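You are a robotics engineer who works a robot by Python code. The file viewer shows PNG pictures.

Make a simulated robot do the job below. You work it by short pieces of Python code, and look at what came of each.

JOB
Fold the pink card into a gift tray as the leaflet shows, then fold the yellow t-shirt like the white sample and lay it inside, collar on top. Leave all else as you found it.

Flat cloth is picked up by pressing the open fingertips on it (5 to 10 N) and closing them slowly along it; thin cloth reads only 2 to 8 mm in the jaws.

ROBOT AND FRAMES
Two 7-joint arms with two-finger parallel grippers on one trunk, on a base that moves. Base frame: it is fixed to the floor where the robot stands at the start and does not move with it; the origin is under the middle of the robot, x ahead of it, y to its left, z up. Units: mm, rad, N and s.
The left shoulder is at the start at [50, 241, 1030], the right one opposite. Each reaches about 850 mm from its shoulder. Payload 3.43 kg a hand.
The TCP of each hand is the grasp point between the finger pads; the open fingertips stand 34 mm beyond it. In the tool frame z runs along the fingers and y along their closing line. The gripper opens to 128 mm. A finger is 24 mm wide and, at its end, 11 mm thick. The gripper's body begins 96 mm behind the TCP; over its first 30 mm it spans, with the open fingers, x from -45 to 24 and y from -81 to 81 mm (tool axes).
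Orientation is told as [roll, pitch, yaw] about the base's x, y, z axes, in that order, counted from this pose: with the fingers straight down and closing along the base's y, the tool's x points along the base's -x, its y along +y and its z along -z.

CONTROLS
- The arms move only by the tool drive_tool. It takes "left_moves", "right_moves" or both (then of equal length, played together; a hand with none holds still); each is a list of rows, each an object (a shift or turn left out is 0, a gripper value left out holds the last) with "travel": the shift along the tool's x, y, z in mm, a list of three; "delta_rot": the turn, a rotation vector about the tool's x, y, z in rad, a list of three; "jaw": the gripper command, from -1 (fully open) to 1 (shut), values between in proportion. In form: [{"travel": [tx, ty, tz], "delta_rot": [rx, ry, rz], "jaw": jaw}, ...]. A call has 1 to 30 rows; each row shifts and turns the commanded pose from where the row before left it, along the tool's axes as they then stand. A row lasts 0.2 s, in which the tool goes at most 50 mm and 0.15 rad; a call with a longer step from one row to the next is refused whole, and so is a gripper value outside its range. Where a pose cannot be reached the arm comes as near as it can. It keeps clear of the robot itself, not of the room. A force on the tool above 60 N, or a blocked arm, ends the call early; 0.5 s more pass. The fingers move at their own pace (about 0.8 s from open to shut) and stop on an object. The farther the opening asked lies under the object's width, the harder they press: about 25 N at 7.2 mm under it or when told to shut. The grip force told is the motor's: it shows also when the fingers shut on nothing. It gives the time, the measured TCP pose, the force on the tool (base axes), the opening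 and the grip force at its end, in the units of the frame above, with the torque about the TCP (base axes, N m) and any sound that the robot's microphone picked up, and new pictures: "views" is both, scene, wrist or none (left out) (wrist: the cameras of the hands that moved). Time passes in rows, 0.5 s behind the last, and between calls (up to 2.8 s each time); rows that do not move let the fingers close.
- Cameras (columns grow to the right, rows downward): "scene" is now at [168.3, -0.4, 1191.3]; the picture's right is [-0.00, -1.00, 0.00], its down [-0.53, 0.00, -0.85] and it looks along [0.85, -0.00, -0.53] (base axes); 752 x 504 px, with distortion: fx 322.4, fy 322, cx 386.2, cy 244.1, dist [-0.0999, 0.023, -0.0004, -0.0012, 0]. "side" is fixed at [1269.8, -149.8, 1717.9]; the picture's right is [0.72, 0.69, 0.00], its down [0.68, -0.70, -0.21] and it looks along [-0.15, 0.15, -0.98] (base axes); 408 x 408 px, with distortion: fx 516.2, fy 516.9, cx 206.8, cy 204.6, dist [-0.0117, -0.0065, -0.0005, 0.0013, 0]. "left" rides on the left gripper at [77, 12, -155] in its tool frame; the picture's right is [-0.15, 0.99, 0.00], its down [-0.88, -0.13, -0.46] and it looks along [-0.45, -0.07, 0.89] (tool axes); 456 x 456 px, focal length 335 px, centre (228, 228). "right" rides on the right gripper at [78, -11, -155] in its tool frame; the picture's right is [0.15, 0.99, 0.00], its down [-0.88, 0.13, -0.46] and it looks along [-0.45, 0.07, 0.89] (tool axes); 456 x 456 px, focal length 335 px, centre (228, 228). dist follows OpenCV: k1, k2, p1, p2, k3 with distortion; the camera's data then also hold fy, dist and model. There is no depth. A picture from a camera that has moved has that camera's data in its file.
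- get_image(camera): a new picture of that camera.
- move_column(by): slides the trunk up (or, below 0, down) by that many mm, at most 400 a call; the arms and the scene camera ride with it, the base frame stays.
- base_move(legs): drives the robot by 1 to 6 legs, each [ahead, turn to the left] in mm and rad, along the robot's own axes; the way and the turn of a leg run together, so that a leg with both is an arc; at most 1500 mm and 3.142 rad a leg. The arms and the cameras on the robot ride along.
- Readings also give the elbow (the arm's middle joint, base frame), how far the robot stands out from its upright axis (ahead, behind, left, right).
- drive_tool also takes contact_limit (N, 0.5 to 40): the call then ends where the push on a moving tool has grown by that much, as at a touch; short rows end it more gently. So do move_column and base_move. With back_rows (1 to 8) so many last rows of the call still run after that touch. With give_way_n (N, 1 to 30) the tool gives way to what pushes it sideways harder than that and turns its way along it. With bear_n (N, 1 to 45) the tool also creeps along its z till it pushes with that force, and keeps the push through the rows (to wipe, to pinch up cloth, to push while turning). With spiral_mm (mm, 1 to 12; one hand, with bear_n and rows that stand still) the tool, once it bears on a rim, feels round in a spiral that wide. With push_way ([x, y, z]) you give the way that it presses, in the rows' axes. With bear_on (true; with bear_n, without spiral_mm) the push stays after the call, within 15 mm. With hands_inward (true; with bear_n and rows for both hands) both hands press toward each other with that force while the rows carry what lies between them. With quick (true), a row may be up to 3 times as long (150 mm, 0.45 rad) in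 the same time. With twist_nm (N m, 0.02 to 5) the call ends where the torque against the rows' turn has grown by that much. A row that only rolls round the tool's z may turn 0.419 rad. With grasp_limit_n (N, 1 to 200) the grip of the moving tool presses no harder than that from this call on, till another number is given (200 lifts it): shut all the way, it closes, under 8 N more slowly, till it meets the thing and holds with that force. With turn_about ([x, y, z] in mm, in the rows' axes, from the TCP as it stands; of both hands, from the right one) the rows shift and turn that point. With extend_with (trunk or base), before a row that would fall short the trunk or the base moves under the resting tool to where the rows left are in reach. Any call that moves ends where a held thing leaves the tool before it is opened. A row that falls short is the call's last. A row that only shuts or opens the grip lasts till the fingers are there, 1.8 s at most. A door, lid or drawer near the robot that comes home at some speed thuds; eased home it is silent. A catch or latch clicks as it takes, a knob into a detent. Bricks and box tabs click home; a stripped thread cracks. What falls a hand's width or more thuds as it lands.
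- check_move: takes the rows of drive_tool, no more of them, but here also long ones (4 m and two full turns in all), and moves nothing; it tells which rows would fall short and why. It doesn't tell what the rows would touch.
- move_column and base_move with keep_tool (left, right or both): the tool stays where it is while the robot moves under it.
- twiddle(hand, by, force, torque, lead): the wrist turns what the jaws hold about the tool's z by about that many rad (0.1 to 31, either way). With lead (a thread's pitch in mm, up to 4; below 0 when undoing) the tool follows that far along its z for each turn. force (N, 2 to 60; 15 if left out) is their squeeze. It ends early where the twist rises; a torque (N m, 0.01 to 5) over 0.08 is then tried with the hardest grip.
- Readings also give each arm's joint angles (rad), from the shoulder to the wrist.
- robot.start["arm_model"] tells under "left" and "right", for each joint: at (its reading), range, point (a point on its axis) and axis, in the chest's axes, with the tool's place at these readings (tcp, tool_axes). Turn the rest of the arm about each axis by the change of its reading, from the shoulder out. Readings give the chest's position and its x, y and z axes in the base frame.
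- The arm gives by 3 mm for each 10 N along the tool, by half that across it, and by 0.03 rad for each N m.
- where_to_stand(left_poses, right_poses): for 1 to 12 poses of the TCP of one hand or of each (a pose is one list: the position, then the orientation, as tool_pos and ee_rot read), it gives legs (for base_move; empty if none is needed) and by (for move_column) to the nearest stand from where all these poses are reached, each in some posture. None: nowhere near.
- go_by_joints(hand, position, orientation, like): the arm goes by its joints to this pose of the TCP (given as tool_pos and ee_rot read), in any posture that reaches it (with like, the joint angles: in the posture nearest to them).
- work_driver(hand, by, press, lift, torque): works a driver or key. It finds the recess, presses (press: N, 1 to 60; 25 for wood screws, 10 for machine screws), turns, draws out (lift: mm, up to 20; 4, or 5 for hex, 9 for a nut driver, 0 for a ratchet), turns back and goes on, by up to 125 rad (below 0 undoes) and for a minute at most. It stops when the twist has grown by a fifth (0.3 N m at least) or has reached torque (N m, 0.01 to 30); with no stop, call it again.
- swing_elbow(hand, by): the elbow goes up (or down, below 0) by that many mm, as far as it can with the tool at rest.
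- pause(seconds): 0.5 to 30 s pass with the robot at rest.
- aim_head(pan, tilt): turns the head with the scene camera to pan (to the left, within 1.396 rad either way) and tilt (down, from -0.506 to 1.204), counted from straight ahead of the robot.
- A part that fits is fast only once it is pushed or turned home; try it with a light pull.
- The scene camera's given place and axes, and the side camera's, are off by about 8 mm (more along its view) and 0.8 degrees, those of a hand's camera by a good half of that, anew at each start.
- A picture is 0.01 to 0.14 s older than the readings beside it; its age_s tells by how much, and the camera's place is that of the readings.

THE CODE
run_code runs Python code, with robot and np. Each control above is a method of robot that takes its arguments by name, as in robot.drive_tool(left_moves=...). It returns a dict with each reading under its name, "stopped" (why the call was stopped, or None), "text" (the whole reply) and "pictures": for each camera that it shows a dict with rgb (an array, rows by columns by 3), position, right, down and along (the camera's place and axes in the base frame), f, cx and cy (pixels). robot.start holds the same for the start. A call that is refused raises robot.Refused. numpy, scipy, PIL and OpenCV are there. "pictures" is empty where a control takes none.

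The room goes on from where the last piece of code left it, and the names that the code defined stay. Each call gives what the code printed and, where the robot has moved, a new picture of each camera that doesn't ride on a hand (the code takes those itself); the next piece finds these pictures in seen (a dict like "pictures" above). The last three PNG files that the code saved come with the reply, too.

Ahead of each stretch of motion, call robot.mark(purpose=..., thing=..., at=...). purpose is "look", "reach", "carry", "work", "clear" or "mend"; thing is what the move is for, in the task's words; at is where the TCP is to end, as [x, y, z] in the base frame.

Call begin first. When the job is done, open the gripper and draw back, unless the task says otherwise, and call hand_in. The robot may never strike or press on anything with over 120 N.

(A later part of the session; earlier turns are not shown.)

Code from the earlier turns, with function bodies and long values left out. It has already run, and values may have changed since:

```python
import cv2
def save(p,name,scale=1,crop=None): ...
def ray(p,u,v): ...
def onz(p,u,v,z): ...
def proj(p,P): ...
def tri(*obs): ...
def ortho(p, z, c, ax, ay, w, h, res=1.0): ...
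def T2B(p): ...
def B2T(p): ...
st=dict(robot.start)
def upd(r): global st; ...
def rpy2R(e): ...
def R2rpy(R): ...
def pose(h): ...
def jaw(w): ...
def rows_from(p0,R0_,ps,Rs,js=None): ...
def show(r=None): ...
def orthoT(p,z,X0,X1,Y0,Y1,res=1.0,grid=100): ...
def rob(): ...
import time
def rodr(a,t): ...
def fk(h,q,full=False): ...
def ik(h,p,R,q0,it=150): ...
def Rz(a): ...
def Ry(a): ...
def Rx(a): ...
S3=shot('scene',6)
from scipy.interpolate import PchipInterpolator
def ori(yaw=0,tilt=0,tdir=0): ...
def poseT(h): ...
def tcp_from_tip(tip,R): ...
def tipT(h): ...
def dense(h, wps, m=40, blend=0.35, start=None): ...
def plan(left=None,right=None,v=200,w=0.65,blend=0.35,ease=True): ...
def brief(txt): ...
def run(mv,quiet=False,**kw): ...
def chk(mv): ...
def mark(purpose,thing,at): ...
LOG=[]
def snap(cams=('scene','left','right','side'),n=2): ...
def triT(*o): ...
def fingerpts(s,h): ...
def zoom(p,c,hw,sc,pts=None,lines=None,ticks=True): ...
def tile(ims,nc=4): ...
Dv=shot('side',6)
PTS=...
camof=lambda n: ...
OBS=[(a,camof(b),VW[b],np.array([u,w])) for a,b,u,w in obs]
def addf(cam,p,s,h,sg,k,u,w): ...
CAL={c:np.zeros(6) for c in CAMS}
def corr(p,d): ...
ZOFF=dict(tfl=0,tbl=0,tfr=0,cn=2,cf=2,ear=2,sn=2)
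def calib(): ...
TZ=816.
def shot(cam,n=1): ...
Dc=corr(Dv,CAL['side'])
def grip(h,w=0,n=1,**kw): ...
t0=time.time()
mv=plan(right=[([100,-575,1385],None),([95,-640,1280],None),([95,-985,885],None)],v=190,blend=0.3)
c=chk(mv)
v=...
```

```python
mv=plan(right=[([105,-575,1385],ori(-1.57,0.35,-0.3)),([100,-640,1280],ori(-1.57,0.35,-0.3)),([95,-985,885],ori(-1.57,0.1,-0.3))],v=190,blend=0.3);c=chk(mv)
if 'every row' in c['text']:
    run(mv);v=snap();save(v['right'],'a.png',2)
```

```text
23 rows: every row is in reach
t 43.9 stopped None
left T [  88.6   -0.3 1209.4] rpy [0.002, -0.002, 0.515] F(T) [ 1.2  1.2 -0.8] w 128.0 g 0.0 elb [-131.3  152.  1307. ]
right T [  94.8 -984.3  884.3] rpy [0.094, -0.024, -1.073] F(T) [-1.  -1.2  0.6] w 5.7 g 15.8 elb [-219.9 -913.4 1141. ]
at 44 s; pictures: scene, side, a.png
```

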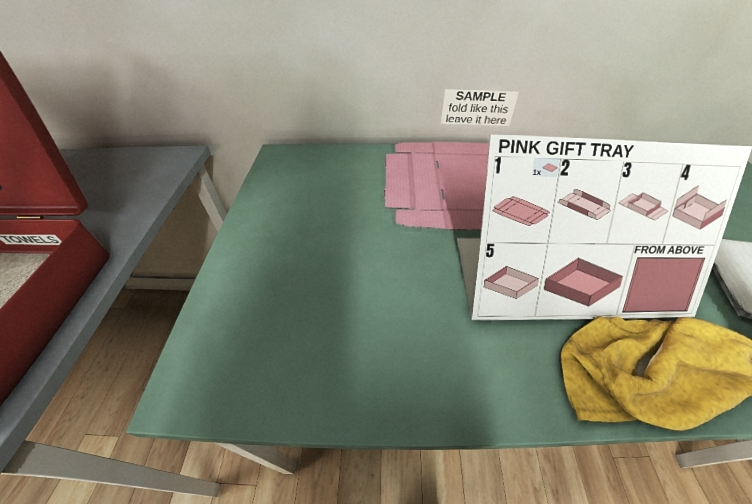

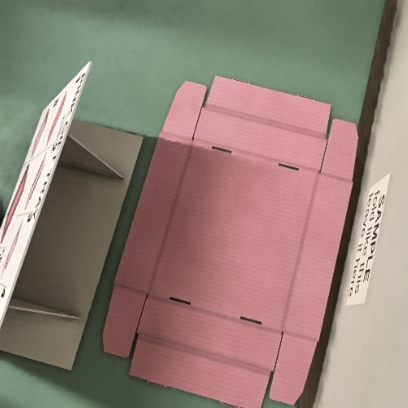

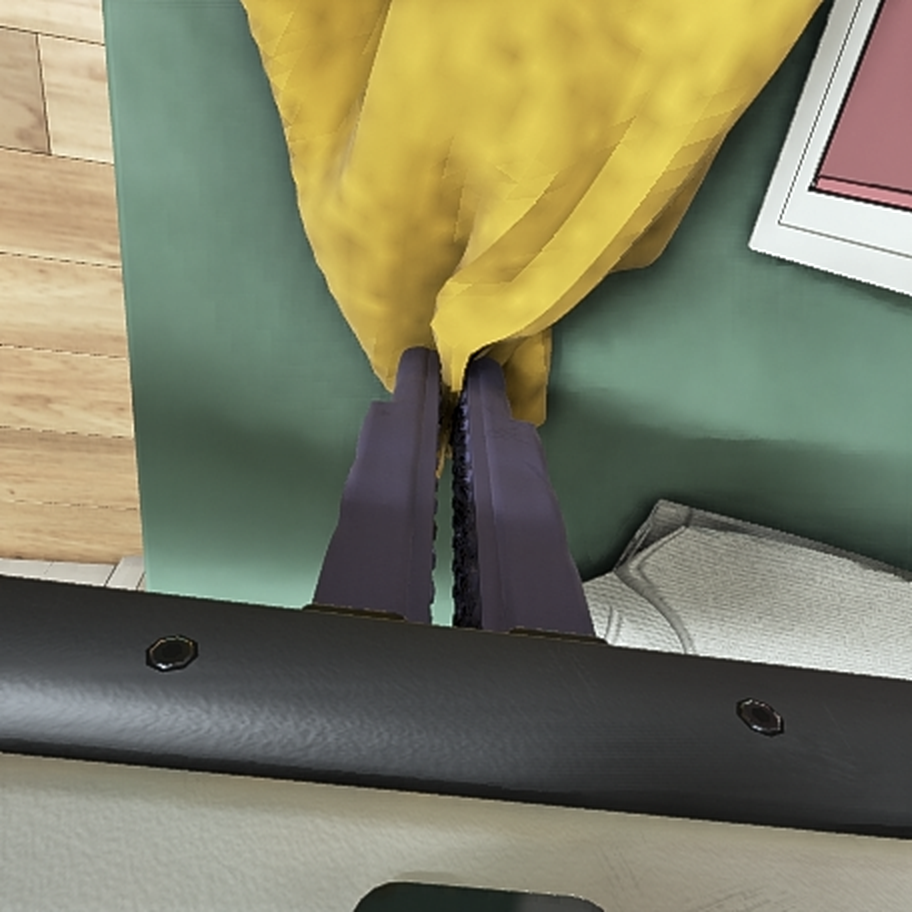

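```python
OUT=np.array([(283,113),(222,115),(213,119),(255,122),(255,165),(230,176),(145,182)],float)
OUT=np.vstack([OUT,OUT[::-1]*[-1,1],OUT*[-1,-1],OUT[::-1]*[1,-1]])
def C2T(c,u,v_,z=0):
    X,Y,f=c;return np.array([X-np.sin(f)*u+np.cos(f)*v_,Y+np.cos(f)*u+np.sin(f)*v_,z])
def T2chest(p,R,rb=None,cz=None):
    rb=rob() if rb is None else rb;cz=st['chest position'][2] if cz is None else cz
    A=Rz(rb[2]);return A.T@(np.array(p)-[rb[0],rb[1],cz]),A.T@R
def ikT(h,p,R,q0=None,rb=None,cz=None):
    pc,Rc=T2chest(p,R,rb,cz);return ik(h,pc,Rc,st[h+'_joint angles'] if q0 is None else q0)
key=np.array([[589.5,-645.5,-0.006,0.8],[585,-520,0.0,0.8],[570,-390,0.06,0.75],[525,-295,0.27,0.65],[470,-265,0.55,0.55],[400,-258,0.9,0.45]])
tt=np.linspace(0,5,26);path=PchipInterpolator(np.arange(6),key)(tt)
def handpose(k,z=TZ+3):
    f=k[2];R_=ori(f-0.5,k[3],f-0.5);e=C2T(k[:3],210,-70,z);return e-R_@np.array([12,0,34]),R_
q=st['left_joint angles']
np.set_printoptions(precision=2)
for k in path[::2]:
    poly=np.array([C2T(k[:3],*o)[:2] for o in OUT],np.float32)
    p,R_=handpose(k);q,ep,er=ikT('left',p,R_,q,cz=1080)
    print(k,'maxX %.0f'%poly[:,0].max(),'foot %.0f'%-max(cv2.pointPolygonTest(poly,(383.,float(y)),True) for y in range(-940,-516,9)),p,q,round(ep,1))
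```

```text
[ 589.5  -645.5    -0.01    0.8 ] maxX 772 foot 24 [ 506.74 -427.31  851.3 ] [ 1.57 -0.14 -1.97  0.55 -1.42  0.58 -2.88] 0.0
[ 588.58 -595.84   -0.      0.8 ] maxX 771 foot 23 [ 505.59 -377.74  851.3 ] [ 1.62  0.03 -2.    0.77 -1.46  0.53 -2.81] 0.0
[ 586.35 -545.45   -0.      0.8 ] maxX 769 foot 21 [ 502.73 -327.6   851.3 ] [ 1.65  0.17 -2.02  0.92 -1.48  0.5  -2.81] 0.2
[ 583.27 -493.65    0.      0.8 ] maxX 766 foot 18 [ 498.28 -276.4   851.35] [ 1.67  0.31 -2.03  1.03 -1.47  0.48 -2.86] 0.1
[ 577.86 -439.31    0.03    0.78] maxX 764 foot 15 [ 488.71 -224.26  851.65] [ 1.7   0.44 -2.03  1.12 -1.46  0.49 -2.89] 0.1
[ 570.   -390.      0.06    0.75] maxX 760 foot 12 [ 474.51 -178.44  852.06] [ 1.73  0.55 -2.06  1.21 -1.47  0.51 -2.9 ] 0.1
[ 555.67 -345.13    0.12    0.71] maxX 759 foot 11 [ 447.87 -140.58  852.54] [ 1.81  0.65 -2.13  1.35 -1.55  0.53 -2.75] 0.1
[ 535.3  -307.2     0.22    0.67] maxX 757 foot 14 [ 409.79 -114.35  853.09] [ 1.92  0.74 -2.23  1.54 -1.7   0.57 -2.5 ] 0.1
[ 514.92 -286.41    0.32    0.63] maxX 754 foot 18 [ 372.26 -107.22  853.54] [ 2.    0.79 -2.29  1.71 -1.84  0.66 -2.24] 0.1
[ 493.48 -272.82    0.43    0.59] maxX 750 foot 22 [ 333.44 -110.44  853.93] [ 2.06  0.81 -2.31  1.86 -1.93  0.79 -2.  ] 0.1
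[ 470.   -265.      0.55    0.55] maxX 744 foot 26 [ 293.03 -122.93  854.26] [ 2.09  0.8  -2.3   2.   -1.97  0.93 -1.76] 0.1
[ 443.93 -260.9     0.68    0.51] maxX 733 foot 28 [ 251.3  -142.92  854.53] [ 2.11  0.75 -2.27  2.12 -1.96  1.07 -1.51] 0.1
[ 415.23 -258.36    0.82    0.47] maxX 714 foot 30 [ 209.09 -168.64  854.75] [ 2.1   0.65 -2.21  2.21 -1.89  1.2  -1.25] 0.1
at 44 s; pictures: none, as the robot has not moved
```

```python
def handpose(k,z=TZ+3):
    f=k[2];R_=ori(f-0.42,k[3],f-0.42);e=C2T(k[:3],208,-70,z);return e-R_@np.array([12,0,34]),R_
mark('clear','yellow t-shirt',[130,-600,1200])
grip('right',45,quiet=True)
p,R_=handpose(path[0])
mv=plan(right=[([95,-975,1010],None),([130,-640,1170],ori(-1.57,0.1,0),30)],left=[([200,-80,1150],ori(-0.15,0.3,-0.42),80),(p+[-70,50,190],R_)],v=220)
c=chk(mv)
if 'every row' in c['text']:
    mark('reach','pink card',p)
    run(mv,quiet=True)
    r=upd(robot.move_column(by=-100));brief(r['text']);show()
    v=snap();save(v['left'],'a.png',2)
```

```text
14 rows: every row is in reach
t 50.0 stopped None
left T [ 435.88 -380.4   942.2 ] rpy [-0.002, -0.799, 0.075] F(T) [ 1.64  0.7  -0.6 ] w 80.3 g 0.1 elb [  97.88  -85.29 1183.  ]
right T [ 128.52 -639.17 1070.  ] rpy [0.101, -0.004, -1.068] F(T) [-1.12  1.07  1.1 ] w 29.7 g 0.0 elb [ -62.38 -865.16 1199.  ]
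left_mean force [0.53, 1.53, -0.85]
right_mean force [-0.19, -1.57, 1.17]
at 50 s; pictures: scene, side, a.png
```

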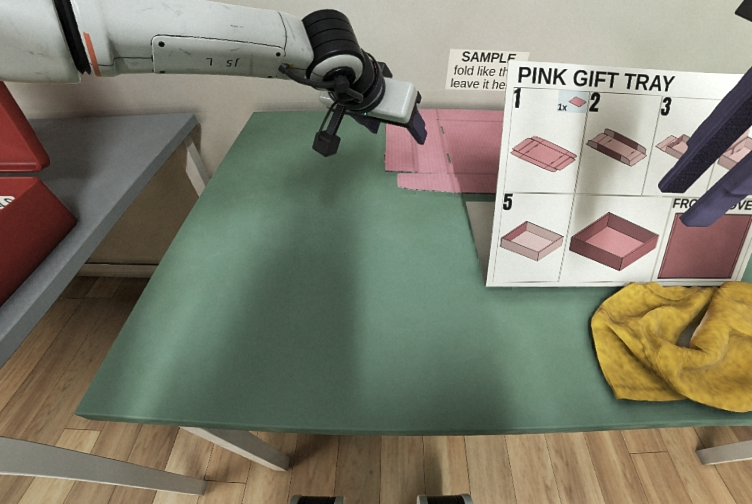

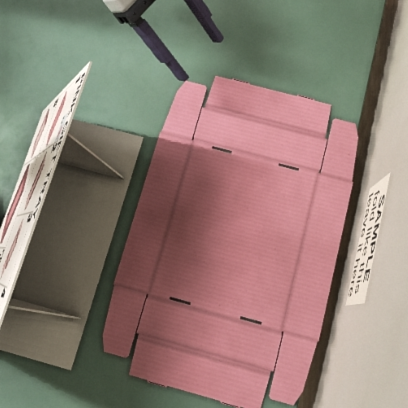

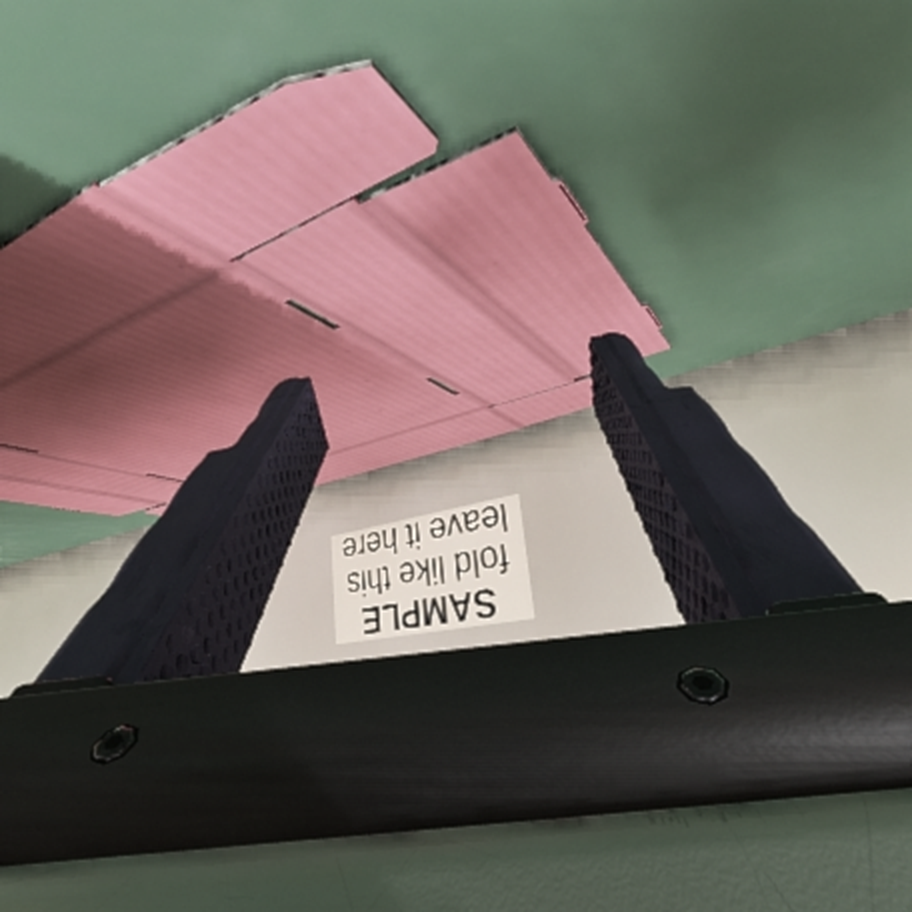

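```python
def lowpt(h):
    p,R=poseT(h);w=st[h+'_grip_width']/2
    c=np.array([p+R@np.array([x,y,34]) for x in(-12,12) for y in(-w-11,-w,w,w+11)]);return c[np.argsort(c[:,2])]
def down(h,d,lim=6,step=2.5,**kw):
    p,R=poseT(h);n=int(np.ceil(d/step))
    return run({h+'_moves':rows_from(p,R,[p-[0,0,d*(i+1)/n] for i in range(n)],[R]*n)},contact_limit=lim,**kw)
p,R_=handpose(path[0])
mv=plan(left=[(p+[0,0,35],R_),(p+[0,0,9],R_)],v=150);c=chk(mv)
if 'every row' in c['text']:
    run(mv);print(lowpt('left')[:4])
    r=down('left',16,6);print(lowpt('left')[:4])
    v=snap(('left','side'));save(v['left'],'a.png',2)
```

```text
6 rows: every row is in reach
t 51.5 stopped None
left T [ 506.67 -431.02  859.4 ] rpy [-0.003, -0.798, 0.073] F(T) [2.99 0.87 1.3 ] w 80.3 g 0.0 elb [ 111.44 -189.62 1076.  ]
right T [ 128.65 -639.13 1069.5 ] rpy [0.101, -0.005, -1.07] F(T) [-0.91  0.84  1.4 ] w 29.7 g 0.0 elb [ -62.38 -865.16 1199.  ]
[[ 542.48 -391.25  826.96]
 [ 537.89 -401.25  826.99]
 [ 504.41 -474.23  827.16]
 [ 499.82 -484.23  827.18]]
  >> stopped in row 5 (left hand): the force on the tool changed by as much as was asked; the commanded pose now lies on the row's line, as far along as the tool got
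t 53.0 stopped stopped in row 5 (left hand): the force on the tool changed by as much as was asked; the commanded pose now lies on the row's line, as far along as the tool got
left T [ 506.35 -431.19  855.  ] rpy [0.0, -0.805, 0.072] F(T) [1.21 2.42 3.2 ] w 80.3 g 0.0 elb [ 111.44 -189.62 1074.  ]
right T [ 128.28 -639.39 1069.4 ] rpy [0.101, -0.004, -1.07] F(T) [-0.67  0.03  1.2 ] w 29.7 g 0.1 elb [ -62.38 -865.16 1199.  ]
[[ 542.35 -391.41  822.78]
 [ 537.77 -401.41  822.78]
 [ 504.37 -474.43  822.78]
 [ 499.8  -484.44  822.78]]
at 53 s; pictures: scene, side, a.png
```

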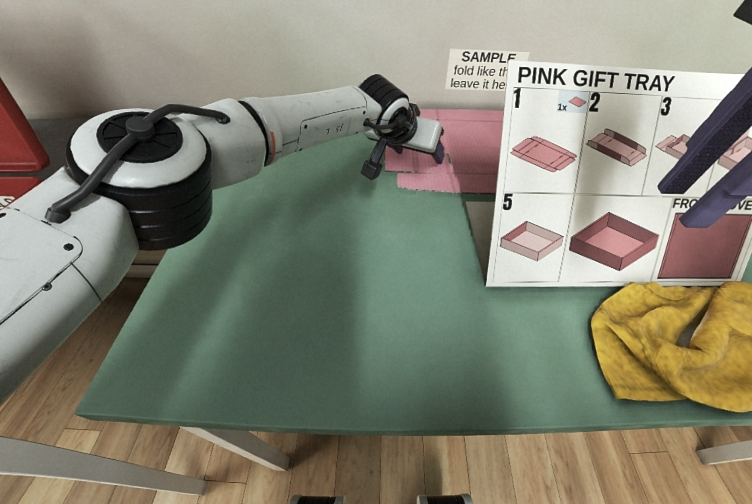

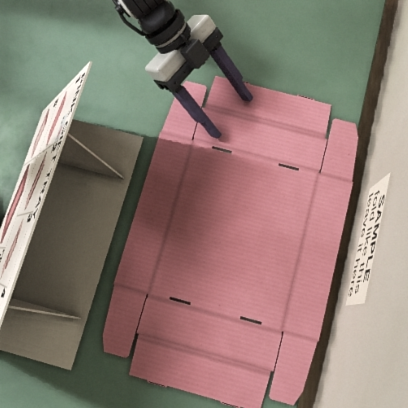

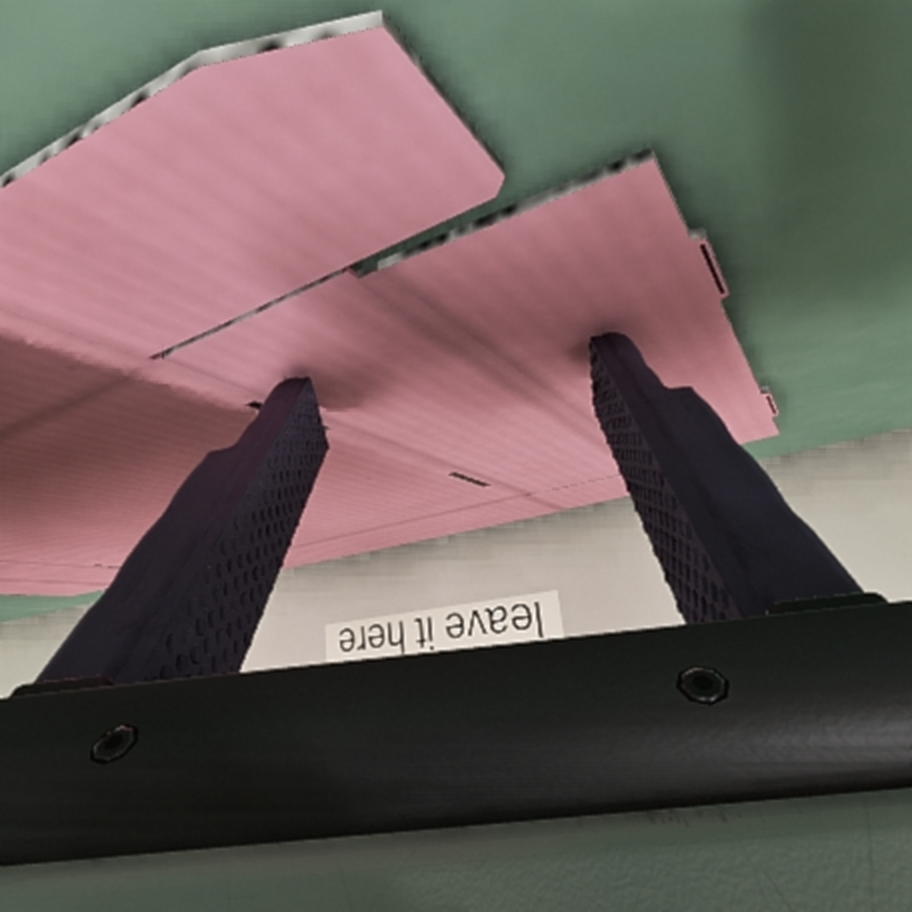

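```python
def drag(h,poses,bear=7,**kw):
    p0,R0_=poseT(h)
    rows=rows_from(p0,R0_,[a for a,b in poses],[b for a,b in poses])
    Rm=poses[len(poses)//2][1]
    return run({h+'_moves':rows},bear_n=bear,push_way=[float(x) for x in Rm.T@np.array([0,0,-1.])],**kw)
F=PchipInterpolator(np.arange(6),key)
zc=lowpt('left')[:4,2].mean()
ts=[0,0,0.05,0.17,0.34,0.52,0.7,0.88,1.06,1.24,1.4,1.52,1.6]
mark('carry','pink card',handpose(F(1.6),zc)[0])
r=drag('left',[handpose(F(t),zc) for t in ts]);print(r['text']);print(lowpt('left')[:4])
v=snap();
def drawcard(im,c,X1,Y1,res,col=(255,255,0)):
    f=lambda P:np.array([[(Y1-p[1])/res,(X1-p[0])/res] for p in P]).round().astype(np.int32)
    cv2.polylines(im,[f([C2T(c,*o) for o in OUT])],True,col,1)
    cv2.polylines(im,[f([C2T(c,*o) for o in[(147.5,118),(-147.5,118),(-147.5,-118),(147.5,-118)]])],True,col,1);return im
save(drawcard(orthoT(v['side'],822,300,820,-900,-100,0.8),F(1.6)[:3],820,-100,0.8),'a.png')
```

```text
t 56.1 stopped None
left T [ 487.6  -232.23  852.3 ] rpy [0.0, -0.79, 0.098] F(T) [ 3.99 -4.58  7.3 ] w 79.6 g 0.1 elb [  94.9    -9.55 1110.  ]
right T [ 127.96 -639.78 1069.4 ] rpy [0.101, -0.004, -1.07] F(T) [-1.17 -0.05  0.8 ] w 29.7 g 0.1 elb [ -62.38 -865.16 1199.  ]
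t: 56.1
left_tool_pos: [915.4, 312.3, 852.3]
left_ee_rot: [0.0, -0.79, 0.098]
left_wrist_force: [5.7, -2.1, 7.3]
left_ft_torque: [-0.15, 0.12, -0.23]
left_grip_width: 79.6
left_grasp_force: 0.1
left_joint angles: [1.709, 0.422, -2.053, 1.162, -1.641, 0.494, -2.642]
left_elbow: [464.0, 319.0, 1110.0]
right_tool_pos: [795.7, -217.9, 1069.4]
right_ee_rot: [0.101, -0.004, -1.07]
right_wrist_force: [-1.0, -0.6, 0.8]
right_ft_torque: [-0.02, -0.11, 0.04]
right_grip_width: 29.7
right_grasp_force: 0.1
right_joint angles: [2.375, 1.056, -1.745, 1.976, -1.079, 1.84, -0.602]
right_elbow: [737.0, -507.0, 1199.0]
left joints allow a turn about the tool's z of: [0.349, -5.76]
trunk travel left (down, up): [-250.0, 151.0]
robot x, y, heading: [342.0, -153.5, 0.516]
stands out: [780.0, 280.0, 420.0, 570.0]
chest position: [341.9, -155.3, 1079.0]
chest axes: [[0.8703, 0.4925, 0.0009], [-0.4925, 0.8703, 0.0006], [-0.0005, -0.001, 1.0]]
head pan, tilt: [0.002, 0.85]
[[ 521.97 -191.66  819.85]
 [ 517.66 -201.78  819.85]
 [ 486.44 -275.    819.85]
 [ 482.13 -285.12  819.85]]
at 56 s; pictures: scene, side, a.png
```

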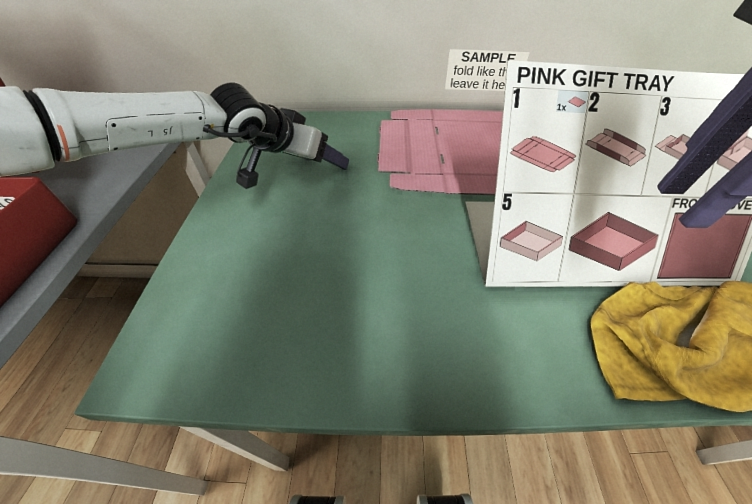

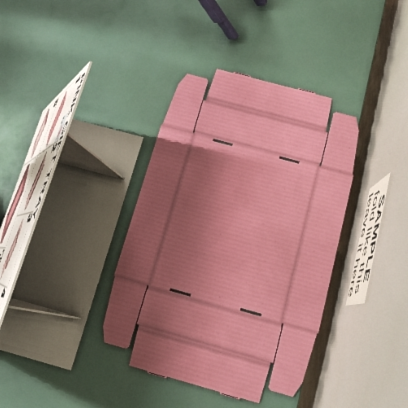

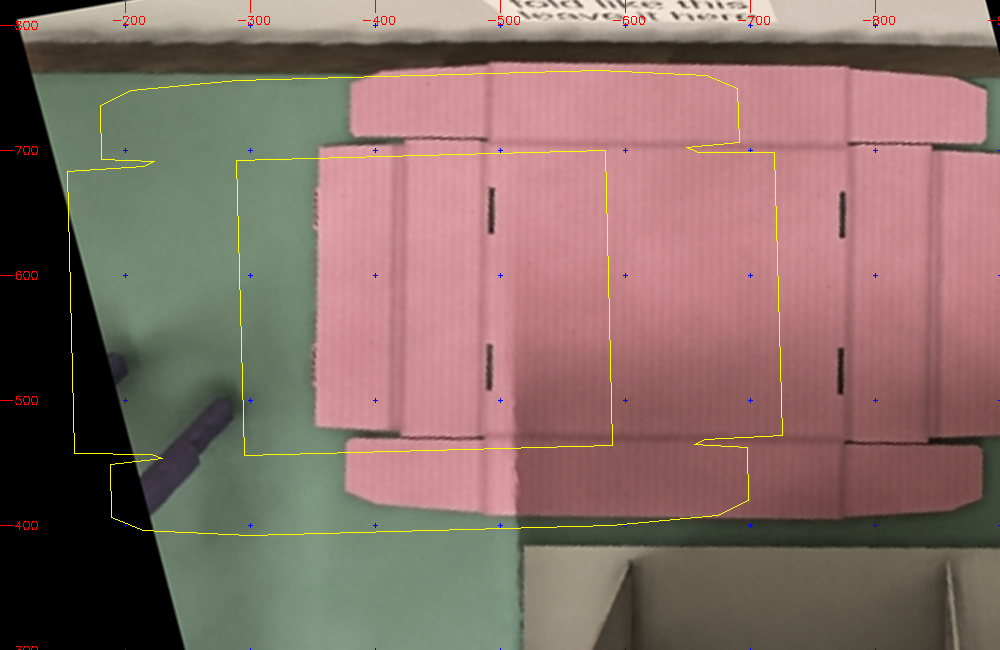

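```python
TZ=820.5
def findcard(p,c0,z=None,verbose=True):
    # fit the flat outline to the pink mask
    z=z or TZ+2.5
    X0,X1,Y0,Y1=c0[0]-380,c0[0]+380,c0[1]-380,c0[1]+380
    im=orthoT(p,z,X0,X1,Y0,Y1,1.0,0).astype(float)
    pk=np.clip((im[...,0]-im[...,1])/(im.sum(2)+30)*3,-0.15,0.3)
    pk=cv2.GaussianBlur(pk,(0,0),1.5)
    from scipy.ndimage import map_coordinates
    from scipy.optimize import minimize
    P=[];N=[]
    for a,b in zip(OUT,np.roll(OUT,-1,0)):
        l=np.linalg.norm(b-a)
        if l<20 or (abs(a[1])<125 and abs(b[1])<125 and abs(a[1]-b[1])<10):continue
        n=np.array([b[1]-a[1],a[0]-b[0]])/l
        for t in np.arange(3,l-2,3):P.append(a+(b-a)*t/l);N.append(n)
    P=np.array(P);N=np.array(N)
    def val(c,Q):
        X=c[0]-np.sin(c[2])*Q[:,0]+np.cos(c[2])*Q[:,1];Y=c[1]+np.cos(c[2])*Q[:,0]+np.sin(c[2])*Q[:,1]
        return map_coordinates(pk,[X1-X,Y1-Y],order=1)
    c=np.array(c0,float)
    for d in(25,10,4,2):
        f=lambda x:-np.mean(sum(val(x*[1,1,.005],P-N*e)-val(x*[1,1,.005],P+N*e) for e in(d/3,2*d/3,d)))
        x0=c/[1,1,.005];s=minimize(f,x0,method='Nelder-Mead',options=dict(initial_simplex=np.vstack([x0,x0+np.eye(3)*d*.6]),xatol=.05,fatol=1e-6));c=s.x*[1,1,.005]
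    if verbose:print('card',c.round(3).tolist(),'score %.2f'%-s.fun)
    return c
print(findcard(Dc,[589,-645,0]))
cc=findcard(v['side'],[589,-630,0])
k0=np.r_[cc,0.8]
p,R_=handpose(k0,822.8)
mark('mend','pink card',p)
p0,_=poseT('left')
mv=plan(left=[(p0+[0,-15,30],R_),(p+[0,15,30],R_),(p+[0,0,3],R_)],v=170);c=chk(mv)
if 'every row' in c['text']:
    run(mv,quiet=True)
    r=drag('left',[(p,R_)]*6,18);print(lowpt('left')[:4])
    a=snap(('side','left'));c1=findcard(a['side'],cc)
    mark('carry','pink card',p+[0,30,0])
    p1,R1=poseT('left')
    r=drag('left',[(p1+[0,d,0],R1) for d in(1,3,6,10,14,18,22,26,30)],18);print(lowpt('left')[:4])
    v=snap(('side','left'));c2=findcard(v['side'],cc+[0,15,0]);save(np.hstack([a['left']['rgb'],v['left']['rgb']]),'a.png',1.5)
```

```text
card [590.73, -646.287, -0.008] score 0.36
[ 590.73 -646.29   -0.01]
card [588.127, -632.638, -0.013] score 0.36
8 rows: every row is in reach
t 59.5 stopped None
left T [ 508.2  -418.86  854.4 ] rpy [0.0, -0.819, 0.066] F(T) [ 1.06  0.9  16.9 ] w 80.3 g 0.0 elb [ 113.78 -174.94 1073.  ]
right T [ 126.82 -639.16 1070.  ] rpy [0.103, -0.003, -1.07] F(T) [-0.78 -0.6   0.9 ] w 29.7 g 0.0 elb [ -62.38 -865.16 1199.  ]
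left_mean force [0.48, 1.46, 14.74]
right_mean force [-0.41, -0.83, 0.89]
[[ 544.84 -379.49  822.41]
 [ 540.21 -389.46  822.41]
 [ 506.37 -462.28  822.41]
 [ 501.73 -472.26  822.41]]
card [589.646, -635.387, -0.015] score 0.34
t 61.7 stopped None
left T [ 507.31 -389.87  854.4 ] rpy [0.0, -0.819, 0.065] F(T) [ 3.83 -0.5  16.8 ] w 80.3 g 0.0 elb [ 117.66 -142.87 1081.  ]
right T [ 126.9 -639.2 1070.2] rpy [0.103, -0.003, -1.07] F(T) [-0.77 -0.37  0.9 ] w 29.7 g 0.1 elb [ -62.38 -865.16 1199.  ]
[[ 544.   -350.53  822.41]
 [ 539.35 -360.51  822.41]
 [ 505.44 -433.29  822.41]
 [ 500.79 -443.26  822.41]]
card [589.685, -635.379, -0.015] score 0.34
at 62 s; pictures: scene, side, a.png
```

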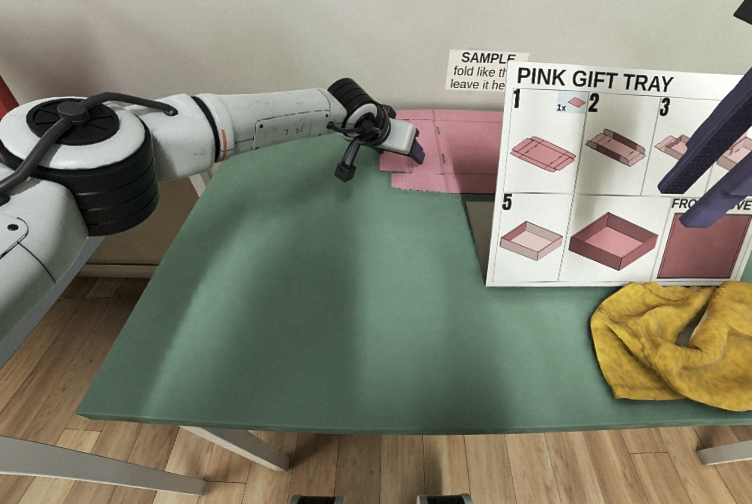

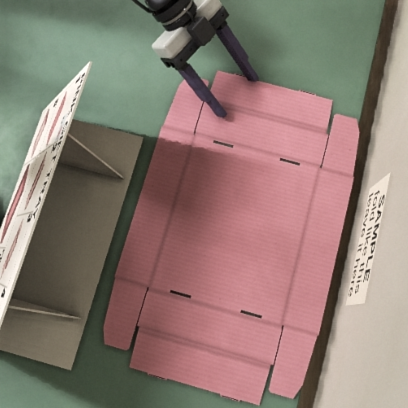

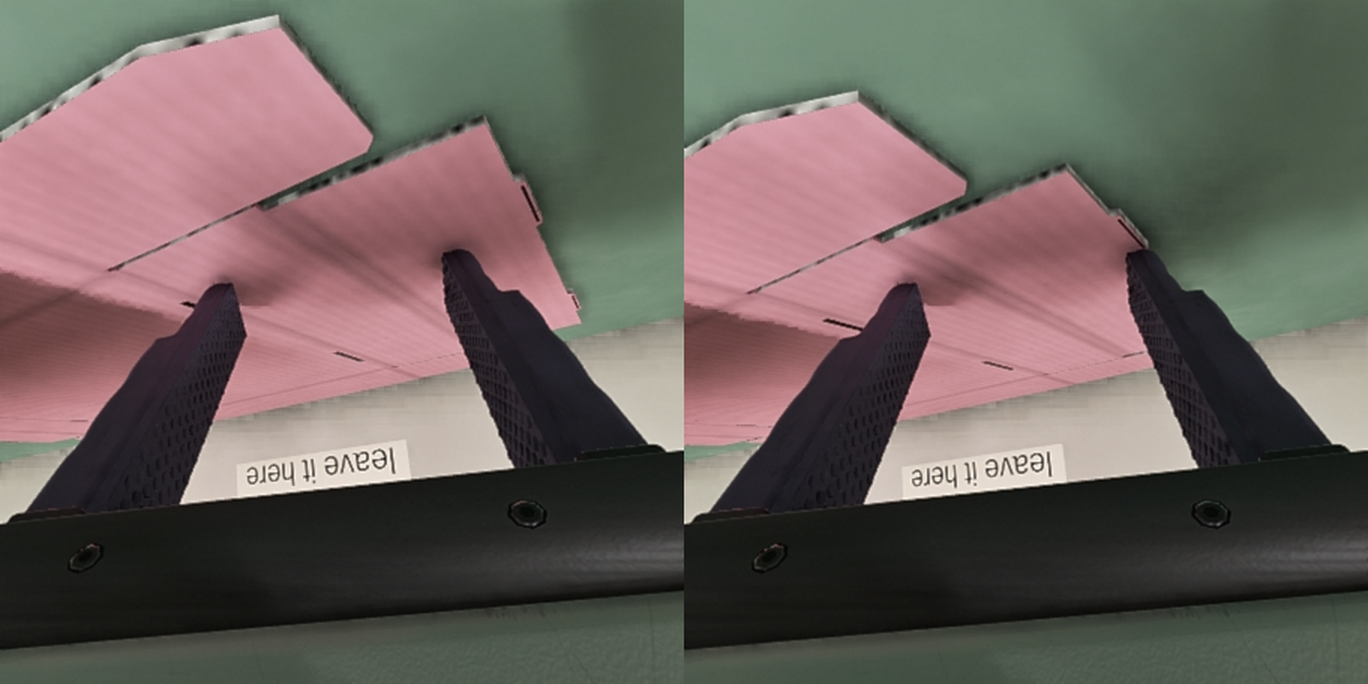

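```python
p1,R1=poseT('left')
r=drag('left',[(p1,R1)]*5,3);print(lowpt('left')[:4])
a=snap(('side',));c1=findcard(a['side'],c2)
p1,R1=poseT('left')
mark('carry','pink card',p1+[0,24,0])
r=run({'left_moves':rows_from(p1,R1,[p1+[0,d,0] for d in(1,3,6,10,14,18,22,24)],[R1]*8)});print(lowpt('left')[:4])
v=snap(('side','left'));c2=findcard(v['side'],c1+[0,10,0]);save(v['left'],'a.png',1.5)
hv=LOG[3]['right']
for z in(700,800,900,1000,1100):print(z,B2T(onz(hv,66,70,z)),B2T(onz(hv,52,125,z)),B2T(onz(hv,15,140,z)))
```

```text
t 63.0 stopped None
left T [ 506.12 -389.34  855.  ] rpy [0.0, -0.798, 0.065] F(T) [ 4.26 -0.96  3.9 ] w 80.3 g 0.1 elb [ 117.66 -142.87 1083.  ]
right T [ 128.25 -639.25 1069.8 ] rpy [0.101, -0.004, -1.07] F(T) [-0.66 -0.78  0.9 ] w 29.7 g 0.1 elb [ -62.38 -865.16 1199.  ]
left_mean force [3.84, 1.44, 7.66]
right_mean force [-0.2, -1.02, 0.91]
[[ 542.19 -349.71  822.67]
 [ 537.55 -359.68  822.67]
 [ 503.64 -432.47  822.67]
 [ 498.99 -442.44  822.67]]
card [589.67, -635.358, -0.015] score 0.34
t 64.8 stopped None
left T [ 506.27 -364.91  854.6 ] rpy [-0.009, -0.798, 0.073] F(T) [1.09 0.32 3.4 ] w 80.3 g 0.1 elb [ 118.1  -119.16 1087.  ]
right T [ 128.29 -639.17 1069.6 ] rpy [0.101, -0.004, -1.07] F(T) [-0.66 -0.78  0.9 ] w 29.7 g 0.0 elb [ -62.38 -865.16 1199.  ]
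[[ 542.2  -325.41  821.95]
 [ 537.57 -335.39  822.02]
 [ 503.77 -408.23  822.52]
 [ 499.14 -418.21  822.59]]
card [589.706, -635.374, -0.015] score 0.35
700 [  85.17 -408.87  700.  ] [  68.62 -461.33  700.  ] [  30.83 -482.07  700.  ]
800 [ 126.58 -399.17  800.  ] [ 114.84 -436.36  800.  ] [  88.05 -451.07  800.  ]
900 [ 167.99 -389.46  900.  ] [ 161.06 -411.4   900.  ] [ 145.26 -420.07  900.  ]
1000 [ 209.4  -379.76 1000.  ] [ 207.29 -386.43 1000.  ] [ 202.48 -389.07 1000.  ]
1100 [ 250.8  -370.05 1100.  ] [ 253.51 -361.46 1100.  ] [ 259.7  -358.07 1100.  ]
at 65 s; pictures: scene, side, a.png
```

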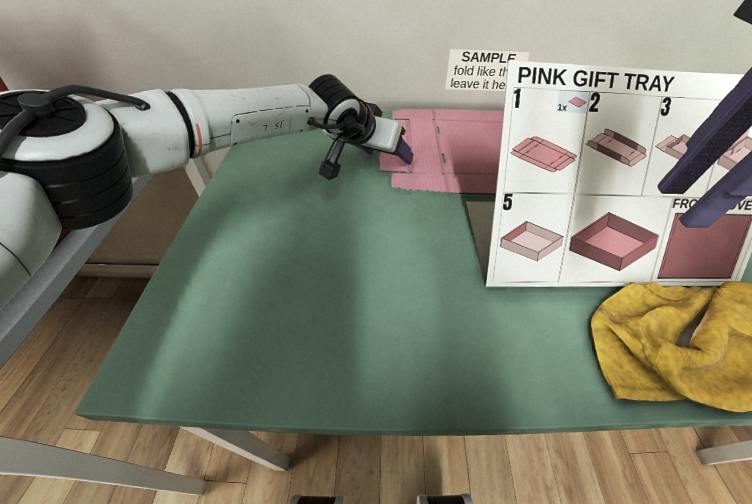

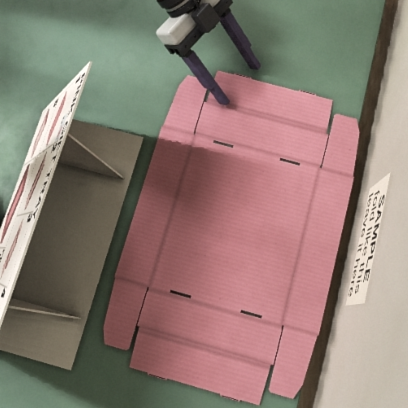

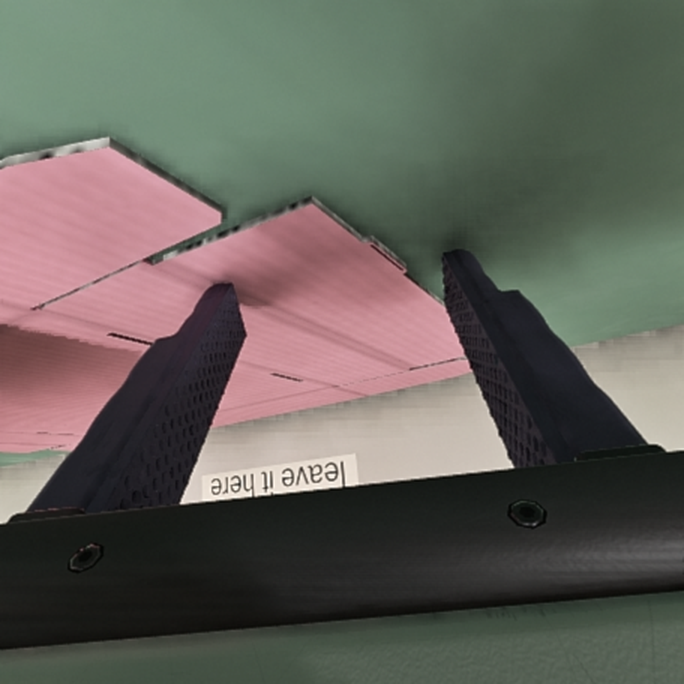

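```python
cc=c2.copy()
Rk=ori(0.0,0.9,0.0)
W=120
e=C2T(cc,205,-22,822.6)
p=e-Rk@np.array([12,-W/2,34])
print(p,ikT('left',p,Rk))
p0,_=poseT('left')
mark('mend','pink card',p)
mv=plan(left=[(p0+[5,0,14],None,W),(p+[-5,0,14],Rk),(p+[0,0,1],Rk)],v=90);c=chk(mv)
if 'every row' in c['text']:
    run(mv,quiet=True)
    a=snap(('side',));c1=findcard(a['side'],cc)
    mark('carry','pink card',p+[0,32,0])
    r=drag('left',[(p+[0,d,0],Rk) for d in(0,0,0,0,1,3,5,7,9,11,13,15,17,19,21,24,28,32)],20);print(lowpt('left')[:4])
    v=snap(('side','left'));c2=findcard(v['side'],cc+[0,10,0]);save(v['left'],'a.png',1.5)
```

```text
[ 551.55 -370.07  853.13] (array([ 1.46, -0.37, -2.07,  0.13, -1.75,  0.66, -2.32]), np.float64(4.138188357881298), np.float64(0.0065690482031732205))
6 rows: left hand would fall short: row 6 (row 6: the arm is stretched; short by 9.0 mm and 0.0 rad; no clear posture reaches the last pose from here; it does with the base 100.0 mm ahead and 0.0 to the left; with extend_with the robot looks for a place from which the rows are in reach)
at 65 s; pictures: scene, side
```

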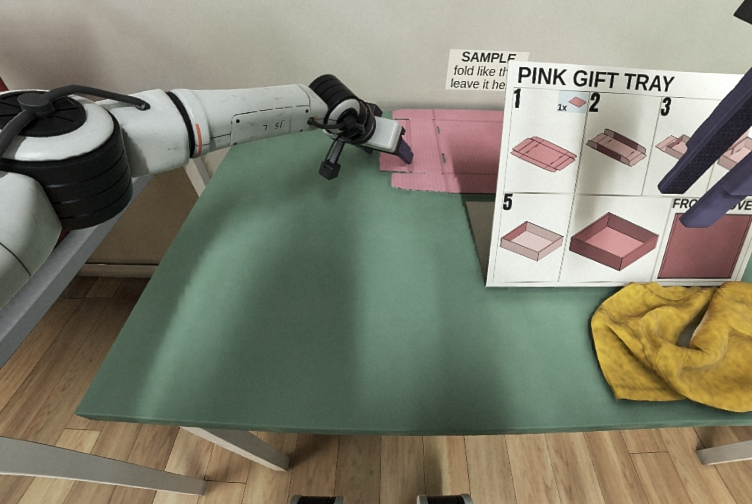

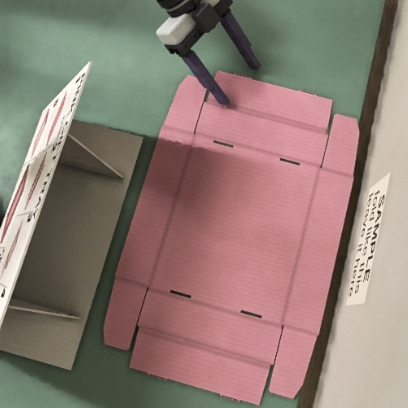

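```python
Rk=ori(-0.1,0.9,-0.1)
e=C2T(cc,205,-42,822.6)
p=e-Rk@np.array([12,-W/2,34])
print(p,ikT('left',p,Rk))
mark('mend','pink card',p)
mv=plan(left=[(p0+[5,0,14],None,W),(p+[-5,0,14],Rk),(p+[0,0,1],Rk)],v=90);c=chk(mv)
if 'every row' in c['text']:
    run(mv,quiet=True)
    a=snap(('side',));c1=findcard(a['side'],cc)
    mark('carry','pink card',p+[0,32,0])
    r=drag('left',[(p+[0,d,0],Rk) for d in(0,0,0,0,1,3,5,7,9,11,13,15,17,19,21,24,28,32)],20);print(lowpt('left')[:4])
    v=snap(('side','left'));c2=findcard(v['side'],cc+[0,10,0]);save(v['left'],'a.png',1.5)
```

```text
[ 537.64 -368.16  853.13] (array([ 1.59, -0.17, -2.13,  0.57, -1.85,  0.62, -2.1 ]), np.float64(0.11339472366478989), np.float64(0.00016293716540442254))
6 rows: every row is in reach
card [589.688, -635.494, -0.014] score 0.34
t 70.3 stopped None
left T [ 538.66 -340.11  851.  ] rpy [-0.031, -0.927, 0.419] F(T) [ 0.61 -5.35 20.5 ] w 119.5 g 0.1 elb [ 116.28 -155.79 1081.  ]
right T [ 126.36 -639.36 1070.4 ] rpy [0.103, -0.003, -1.07] F(T) [-1.24 -0.8   0.6 ] w 29.7 g 0.1 elb [ -62.38 -865.16 1199.  ]
[[ 566.03 -272.47  819.69]
 [ 564.85 -283.4   819.89]
 [ 552.12 -402.2   822.12]
 [ 550.95 -413.14  822.32]]
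card [589.709, -635.449, -0.015] score 0.35
at 70 s; pictures: scene, side, a.png
```

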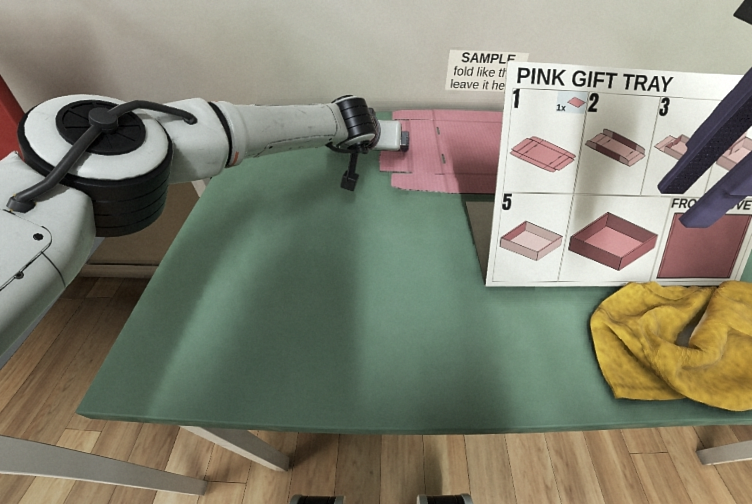

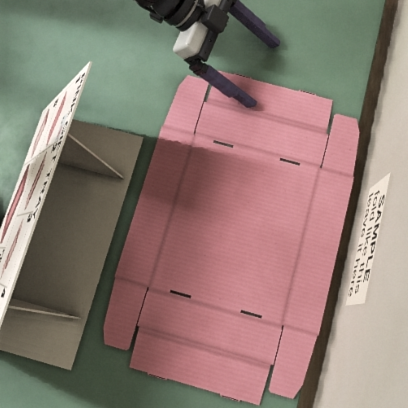

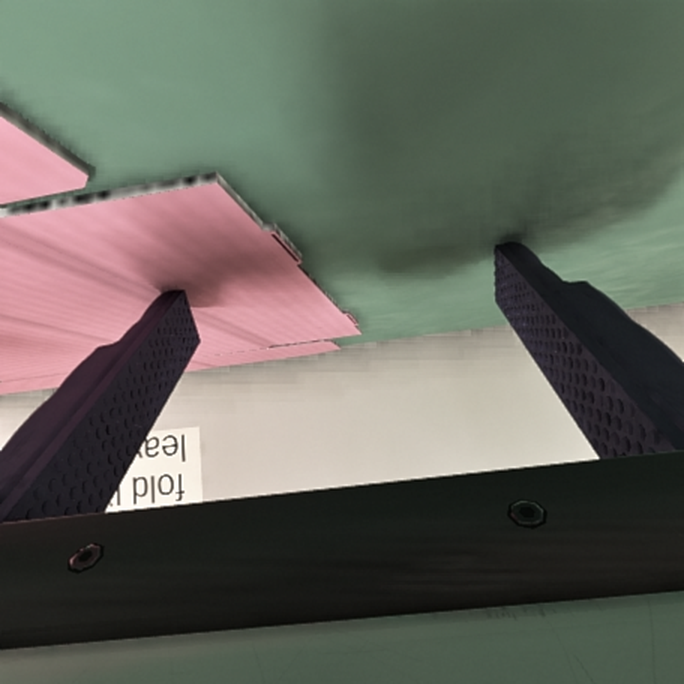

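```python
TZ=820.0
Dc=corr(Dv,CAL['side']);S3c=corr(S3,CAL['scene'])
ims=[zoom(S3c,q,14,8) for q in[(445,90),(518,92),(514,125),(441,123)]]+[zoom(Dc,q,14,8) for q in[(390,173),(365,304),(346,305),(373,187)]]
save(tile(ims),'a.png',1.4)
hv=[d for d in LOG if 'right' in d and d['st']['right_tool_pos'][2]>1300][0]['right']
for z in(700,800,900,1000,1100):print(z,B2T(onz(hv,66,70,z)),B2T(onz(hv,52,125,z)),B2T(onz(hv,15,140,z)))
rb=rob();print(rb)
for hd in(-0.3,-0.45,-0.6):
  for yaw in(1.57,-1.57):
    R_=ori(yaw,0.15,-1.57);p=np.array([420,-503,822])-34*R_[:,2]
    q0=np.array(st['left_joint angles']);q0[6]+=yaw if yaw>0 else -0.8
    print(hd,yaw,ikT('left',p,R_,q0,rb=[rb[0],rb[1],hd]))
```

```text
700 [-200.77 -428.81  700.  ] [-240.68 -554.4   700.  ] [-331.37 -604.07  700.  ]
800 [-159.07 -418.92  800.  ] [-194.12 -529.21  800.  ] [-273.77 -572.84  800.  ]
900 [-117.37 -409.02  900.  ] [-147.56 -504.03  900.  ] [-216.18 -541.61  900.  ]
1000 [ -75.67 -399.13 1000.  ] [-101.01 -478.85 1000.  ] [-158.58 -510.39 1000.  ]
1100 [ -33.97 -389.24 1100.  ] [ -54.45 -453.67 1100.  ] [-100.98 -479.16 1100.  ]
[-239.14 -365.33    0.02]
-0.3 1.57 (array([ 1.63, -0.08, -1.86,  0.31, -1.14,  1.43, -0.91]), np.float64(22.130282059152858), np.float64(0.04137301136470743))
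-0.3 -1.57 (array([ 2.07,  0.31, -2.37,  1.37, -1.37,  0.85, -2.98]), np.float64(111.31782598023989), np.float64(0.6447807313458882))
-0.45 1.57 (array([ 1.7 ,  0.25, -1.91,  0.69, -1.16,  1.36, -0.73]), np.float64(0.062373259446259606), np.float64(0.00012647620159079217))
-0.45 -1.57 (array([ 2.11,  0.53, -2.37,  1.46, -1.42,  0.93, -2.98]), np.float64(104.60344944992683), np.float64(0.5971797923424106))
-0.6 1.57 (array([ 1.78,  0.56, -1.98,  1.03, -1.18,  1.29, -0.59]), np.float64(0.16346482135401746), np.float64(0.0002099926279444984))
-0.6 -1.57 (array([ 2.05,  0.76, -2.25,  1.57, -1.53,  1.05, -2.98]), np.float64(51.02625811958852), np.float64(0.46494017968175205))
at 70 s; pictures: a.png
```

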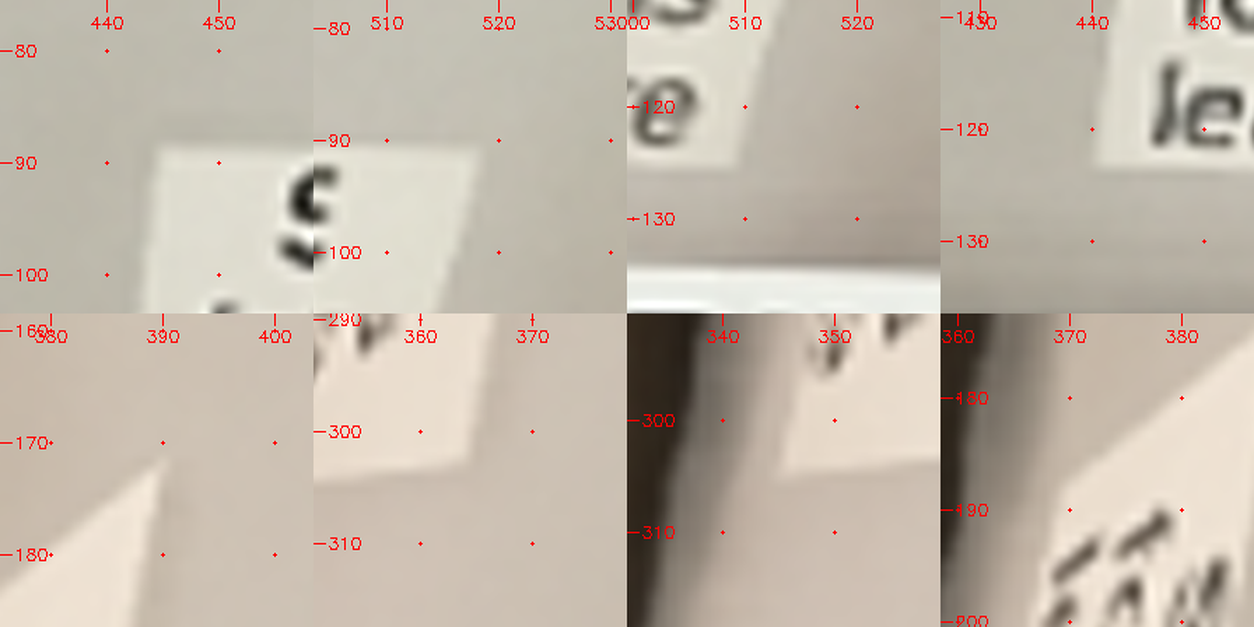

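```python
for n,(a,b) in dict(g1=((444.6,88.6),(390.2,171.7)),g2=((518.4,90.8),(364.2,302.8)),g3=((508.9,125.5),(345,305)),g4=((440.2,123.4),(369.6,188))).items():
    OBS+= [(n,'scene',S3,np.array(a)),(n,'side',Dv,np.array(b))];PTS[n]=triT((S3c,*a),(Dc,*b))[0];print(PTS[n])
ZPRIOR=[820,0.3];ZOFF.update(cn=3,cf=3,ear=3,sn=3)
zt=calib()
v=snap()
c2=findcard(v['side'],c2,823)
ims=[]
for cam in('scene','side','left'):
    p=v[cam]
    for f in fingerpts(v['st'],'left'):
        q=proj(p,f);ims.append(zoom(p,q.mean(0),28,6,lines=[q]))
save(tile(ims,3),'a.png')
save(np.hstack([drawcard(orthoT(v[c],823,380,700,-560,-260,0.5,50),c2,700,-260,0.5) for c in('side','left')]),'b.png')
```

```text
[ 793.72 -521.87  965.23]
[ 792.88 -724.13  966.7 ]
[ 792.34 -724.71  864.39]
[ 793.56 -521.75  864.26]
scene [ 6.25 -3.27  5.3 ] [0.67, 0.49, 0.09]
left [3.   0.9  6.34] [-0.45, -0.59, -0.14]
right [0.4  2.77 6.26] [0.05, 0.82, -0.12]
side [ 1.16 -2.06  5.87] [0.54, 0.22, 0.19]
z 819.8546655789066 rms 0.6219089844407948
cf [ 699.26 -365.41  822.94]
cn [ 476.95 -364.79  822.52]
ear [ 426.19 -388.99  822.5 ]
fbl [ 382.13 -516.18  822.9 ]
g1 [ 787.78 -520.7   969.6 ]
g2 [ 787.23 -720.87  971.13]
g3 [ 786.76 -721.01  869.77]
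g4 [ 787.63 -520.09  869.68]
lbl [ 189.57 -516.65  824.01]
lbr [ 189.72 -939.49  822.69]
ltl [ 340.16 -516.44 1083.98]
sn [ 526.16 -502.95  822.94]
tbl [752.54  -2.96 819.79]
tfl [  0.03  -0.58 818.2 ]
tfr [   -3.96 -1495.28   819.79]
[ 0.1 -0.3  0.7  0.2 -1.3  0.   1.3  0.1 -0.1  0.9 -0.7 -0.6 -0.2 -0.5 -0.2  0.3  0.3  0.   0.3  0.   0.  -0.3  0.  -0.3  0.8 -0.4  0.8  0.2  0.4  0.1  0.3
 -0.6  0.2 -0.1 -0.1 -0.  -0.3  0.  -0.1 -0.1 -0.2  0.2 -0.2  0.  -0.2  0.2  0.2 -0.1 -0.2  0.3 -0.1  0.  -0.5  0.5 -0.1 -0.2 -0.3 -0.1  0.1  0.3  0.   0.1
  0.1 -0.9  0.  -0.1 -0.4 -0.1 -0.3  0.  -0.1  0.2  0.2  0.1  0.1 -0.1  0.2  0.1  0.1 -0.1 -0.1 -0.  -0.   0.  -0.2 -0.1 -0.1  0.1 -0.7  0.2 -0.  -0.2  1.
 -1.1 -0.7 -1.1 -0.2  0.2  1.   0.8 -0.1  0.5  0.2  0.5 -0.4  0.6  0.4 -0.3  0.2  0.1  0.3 -1.4  1.4  0.9 -0.6 -1.  -0.5  1.3 -0.1  0.1 -0.3  2.5  0.1 -0.8
 -0.7  1.5  1.3 -0.  -0.2 -1.1]
card [587.996, -628.63, -0.011] score 0.29
at 70 s; pictures: a.png, b.png
```

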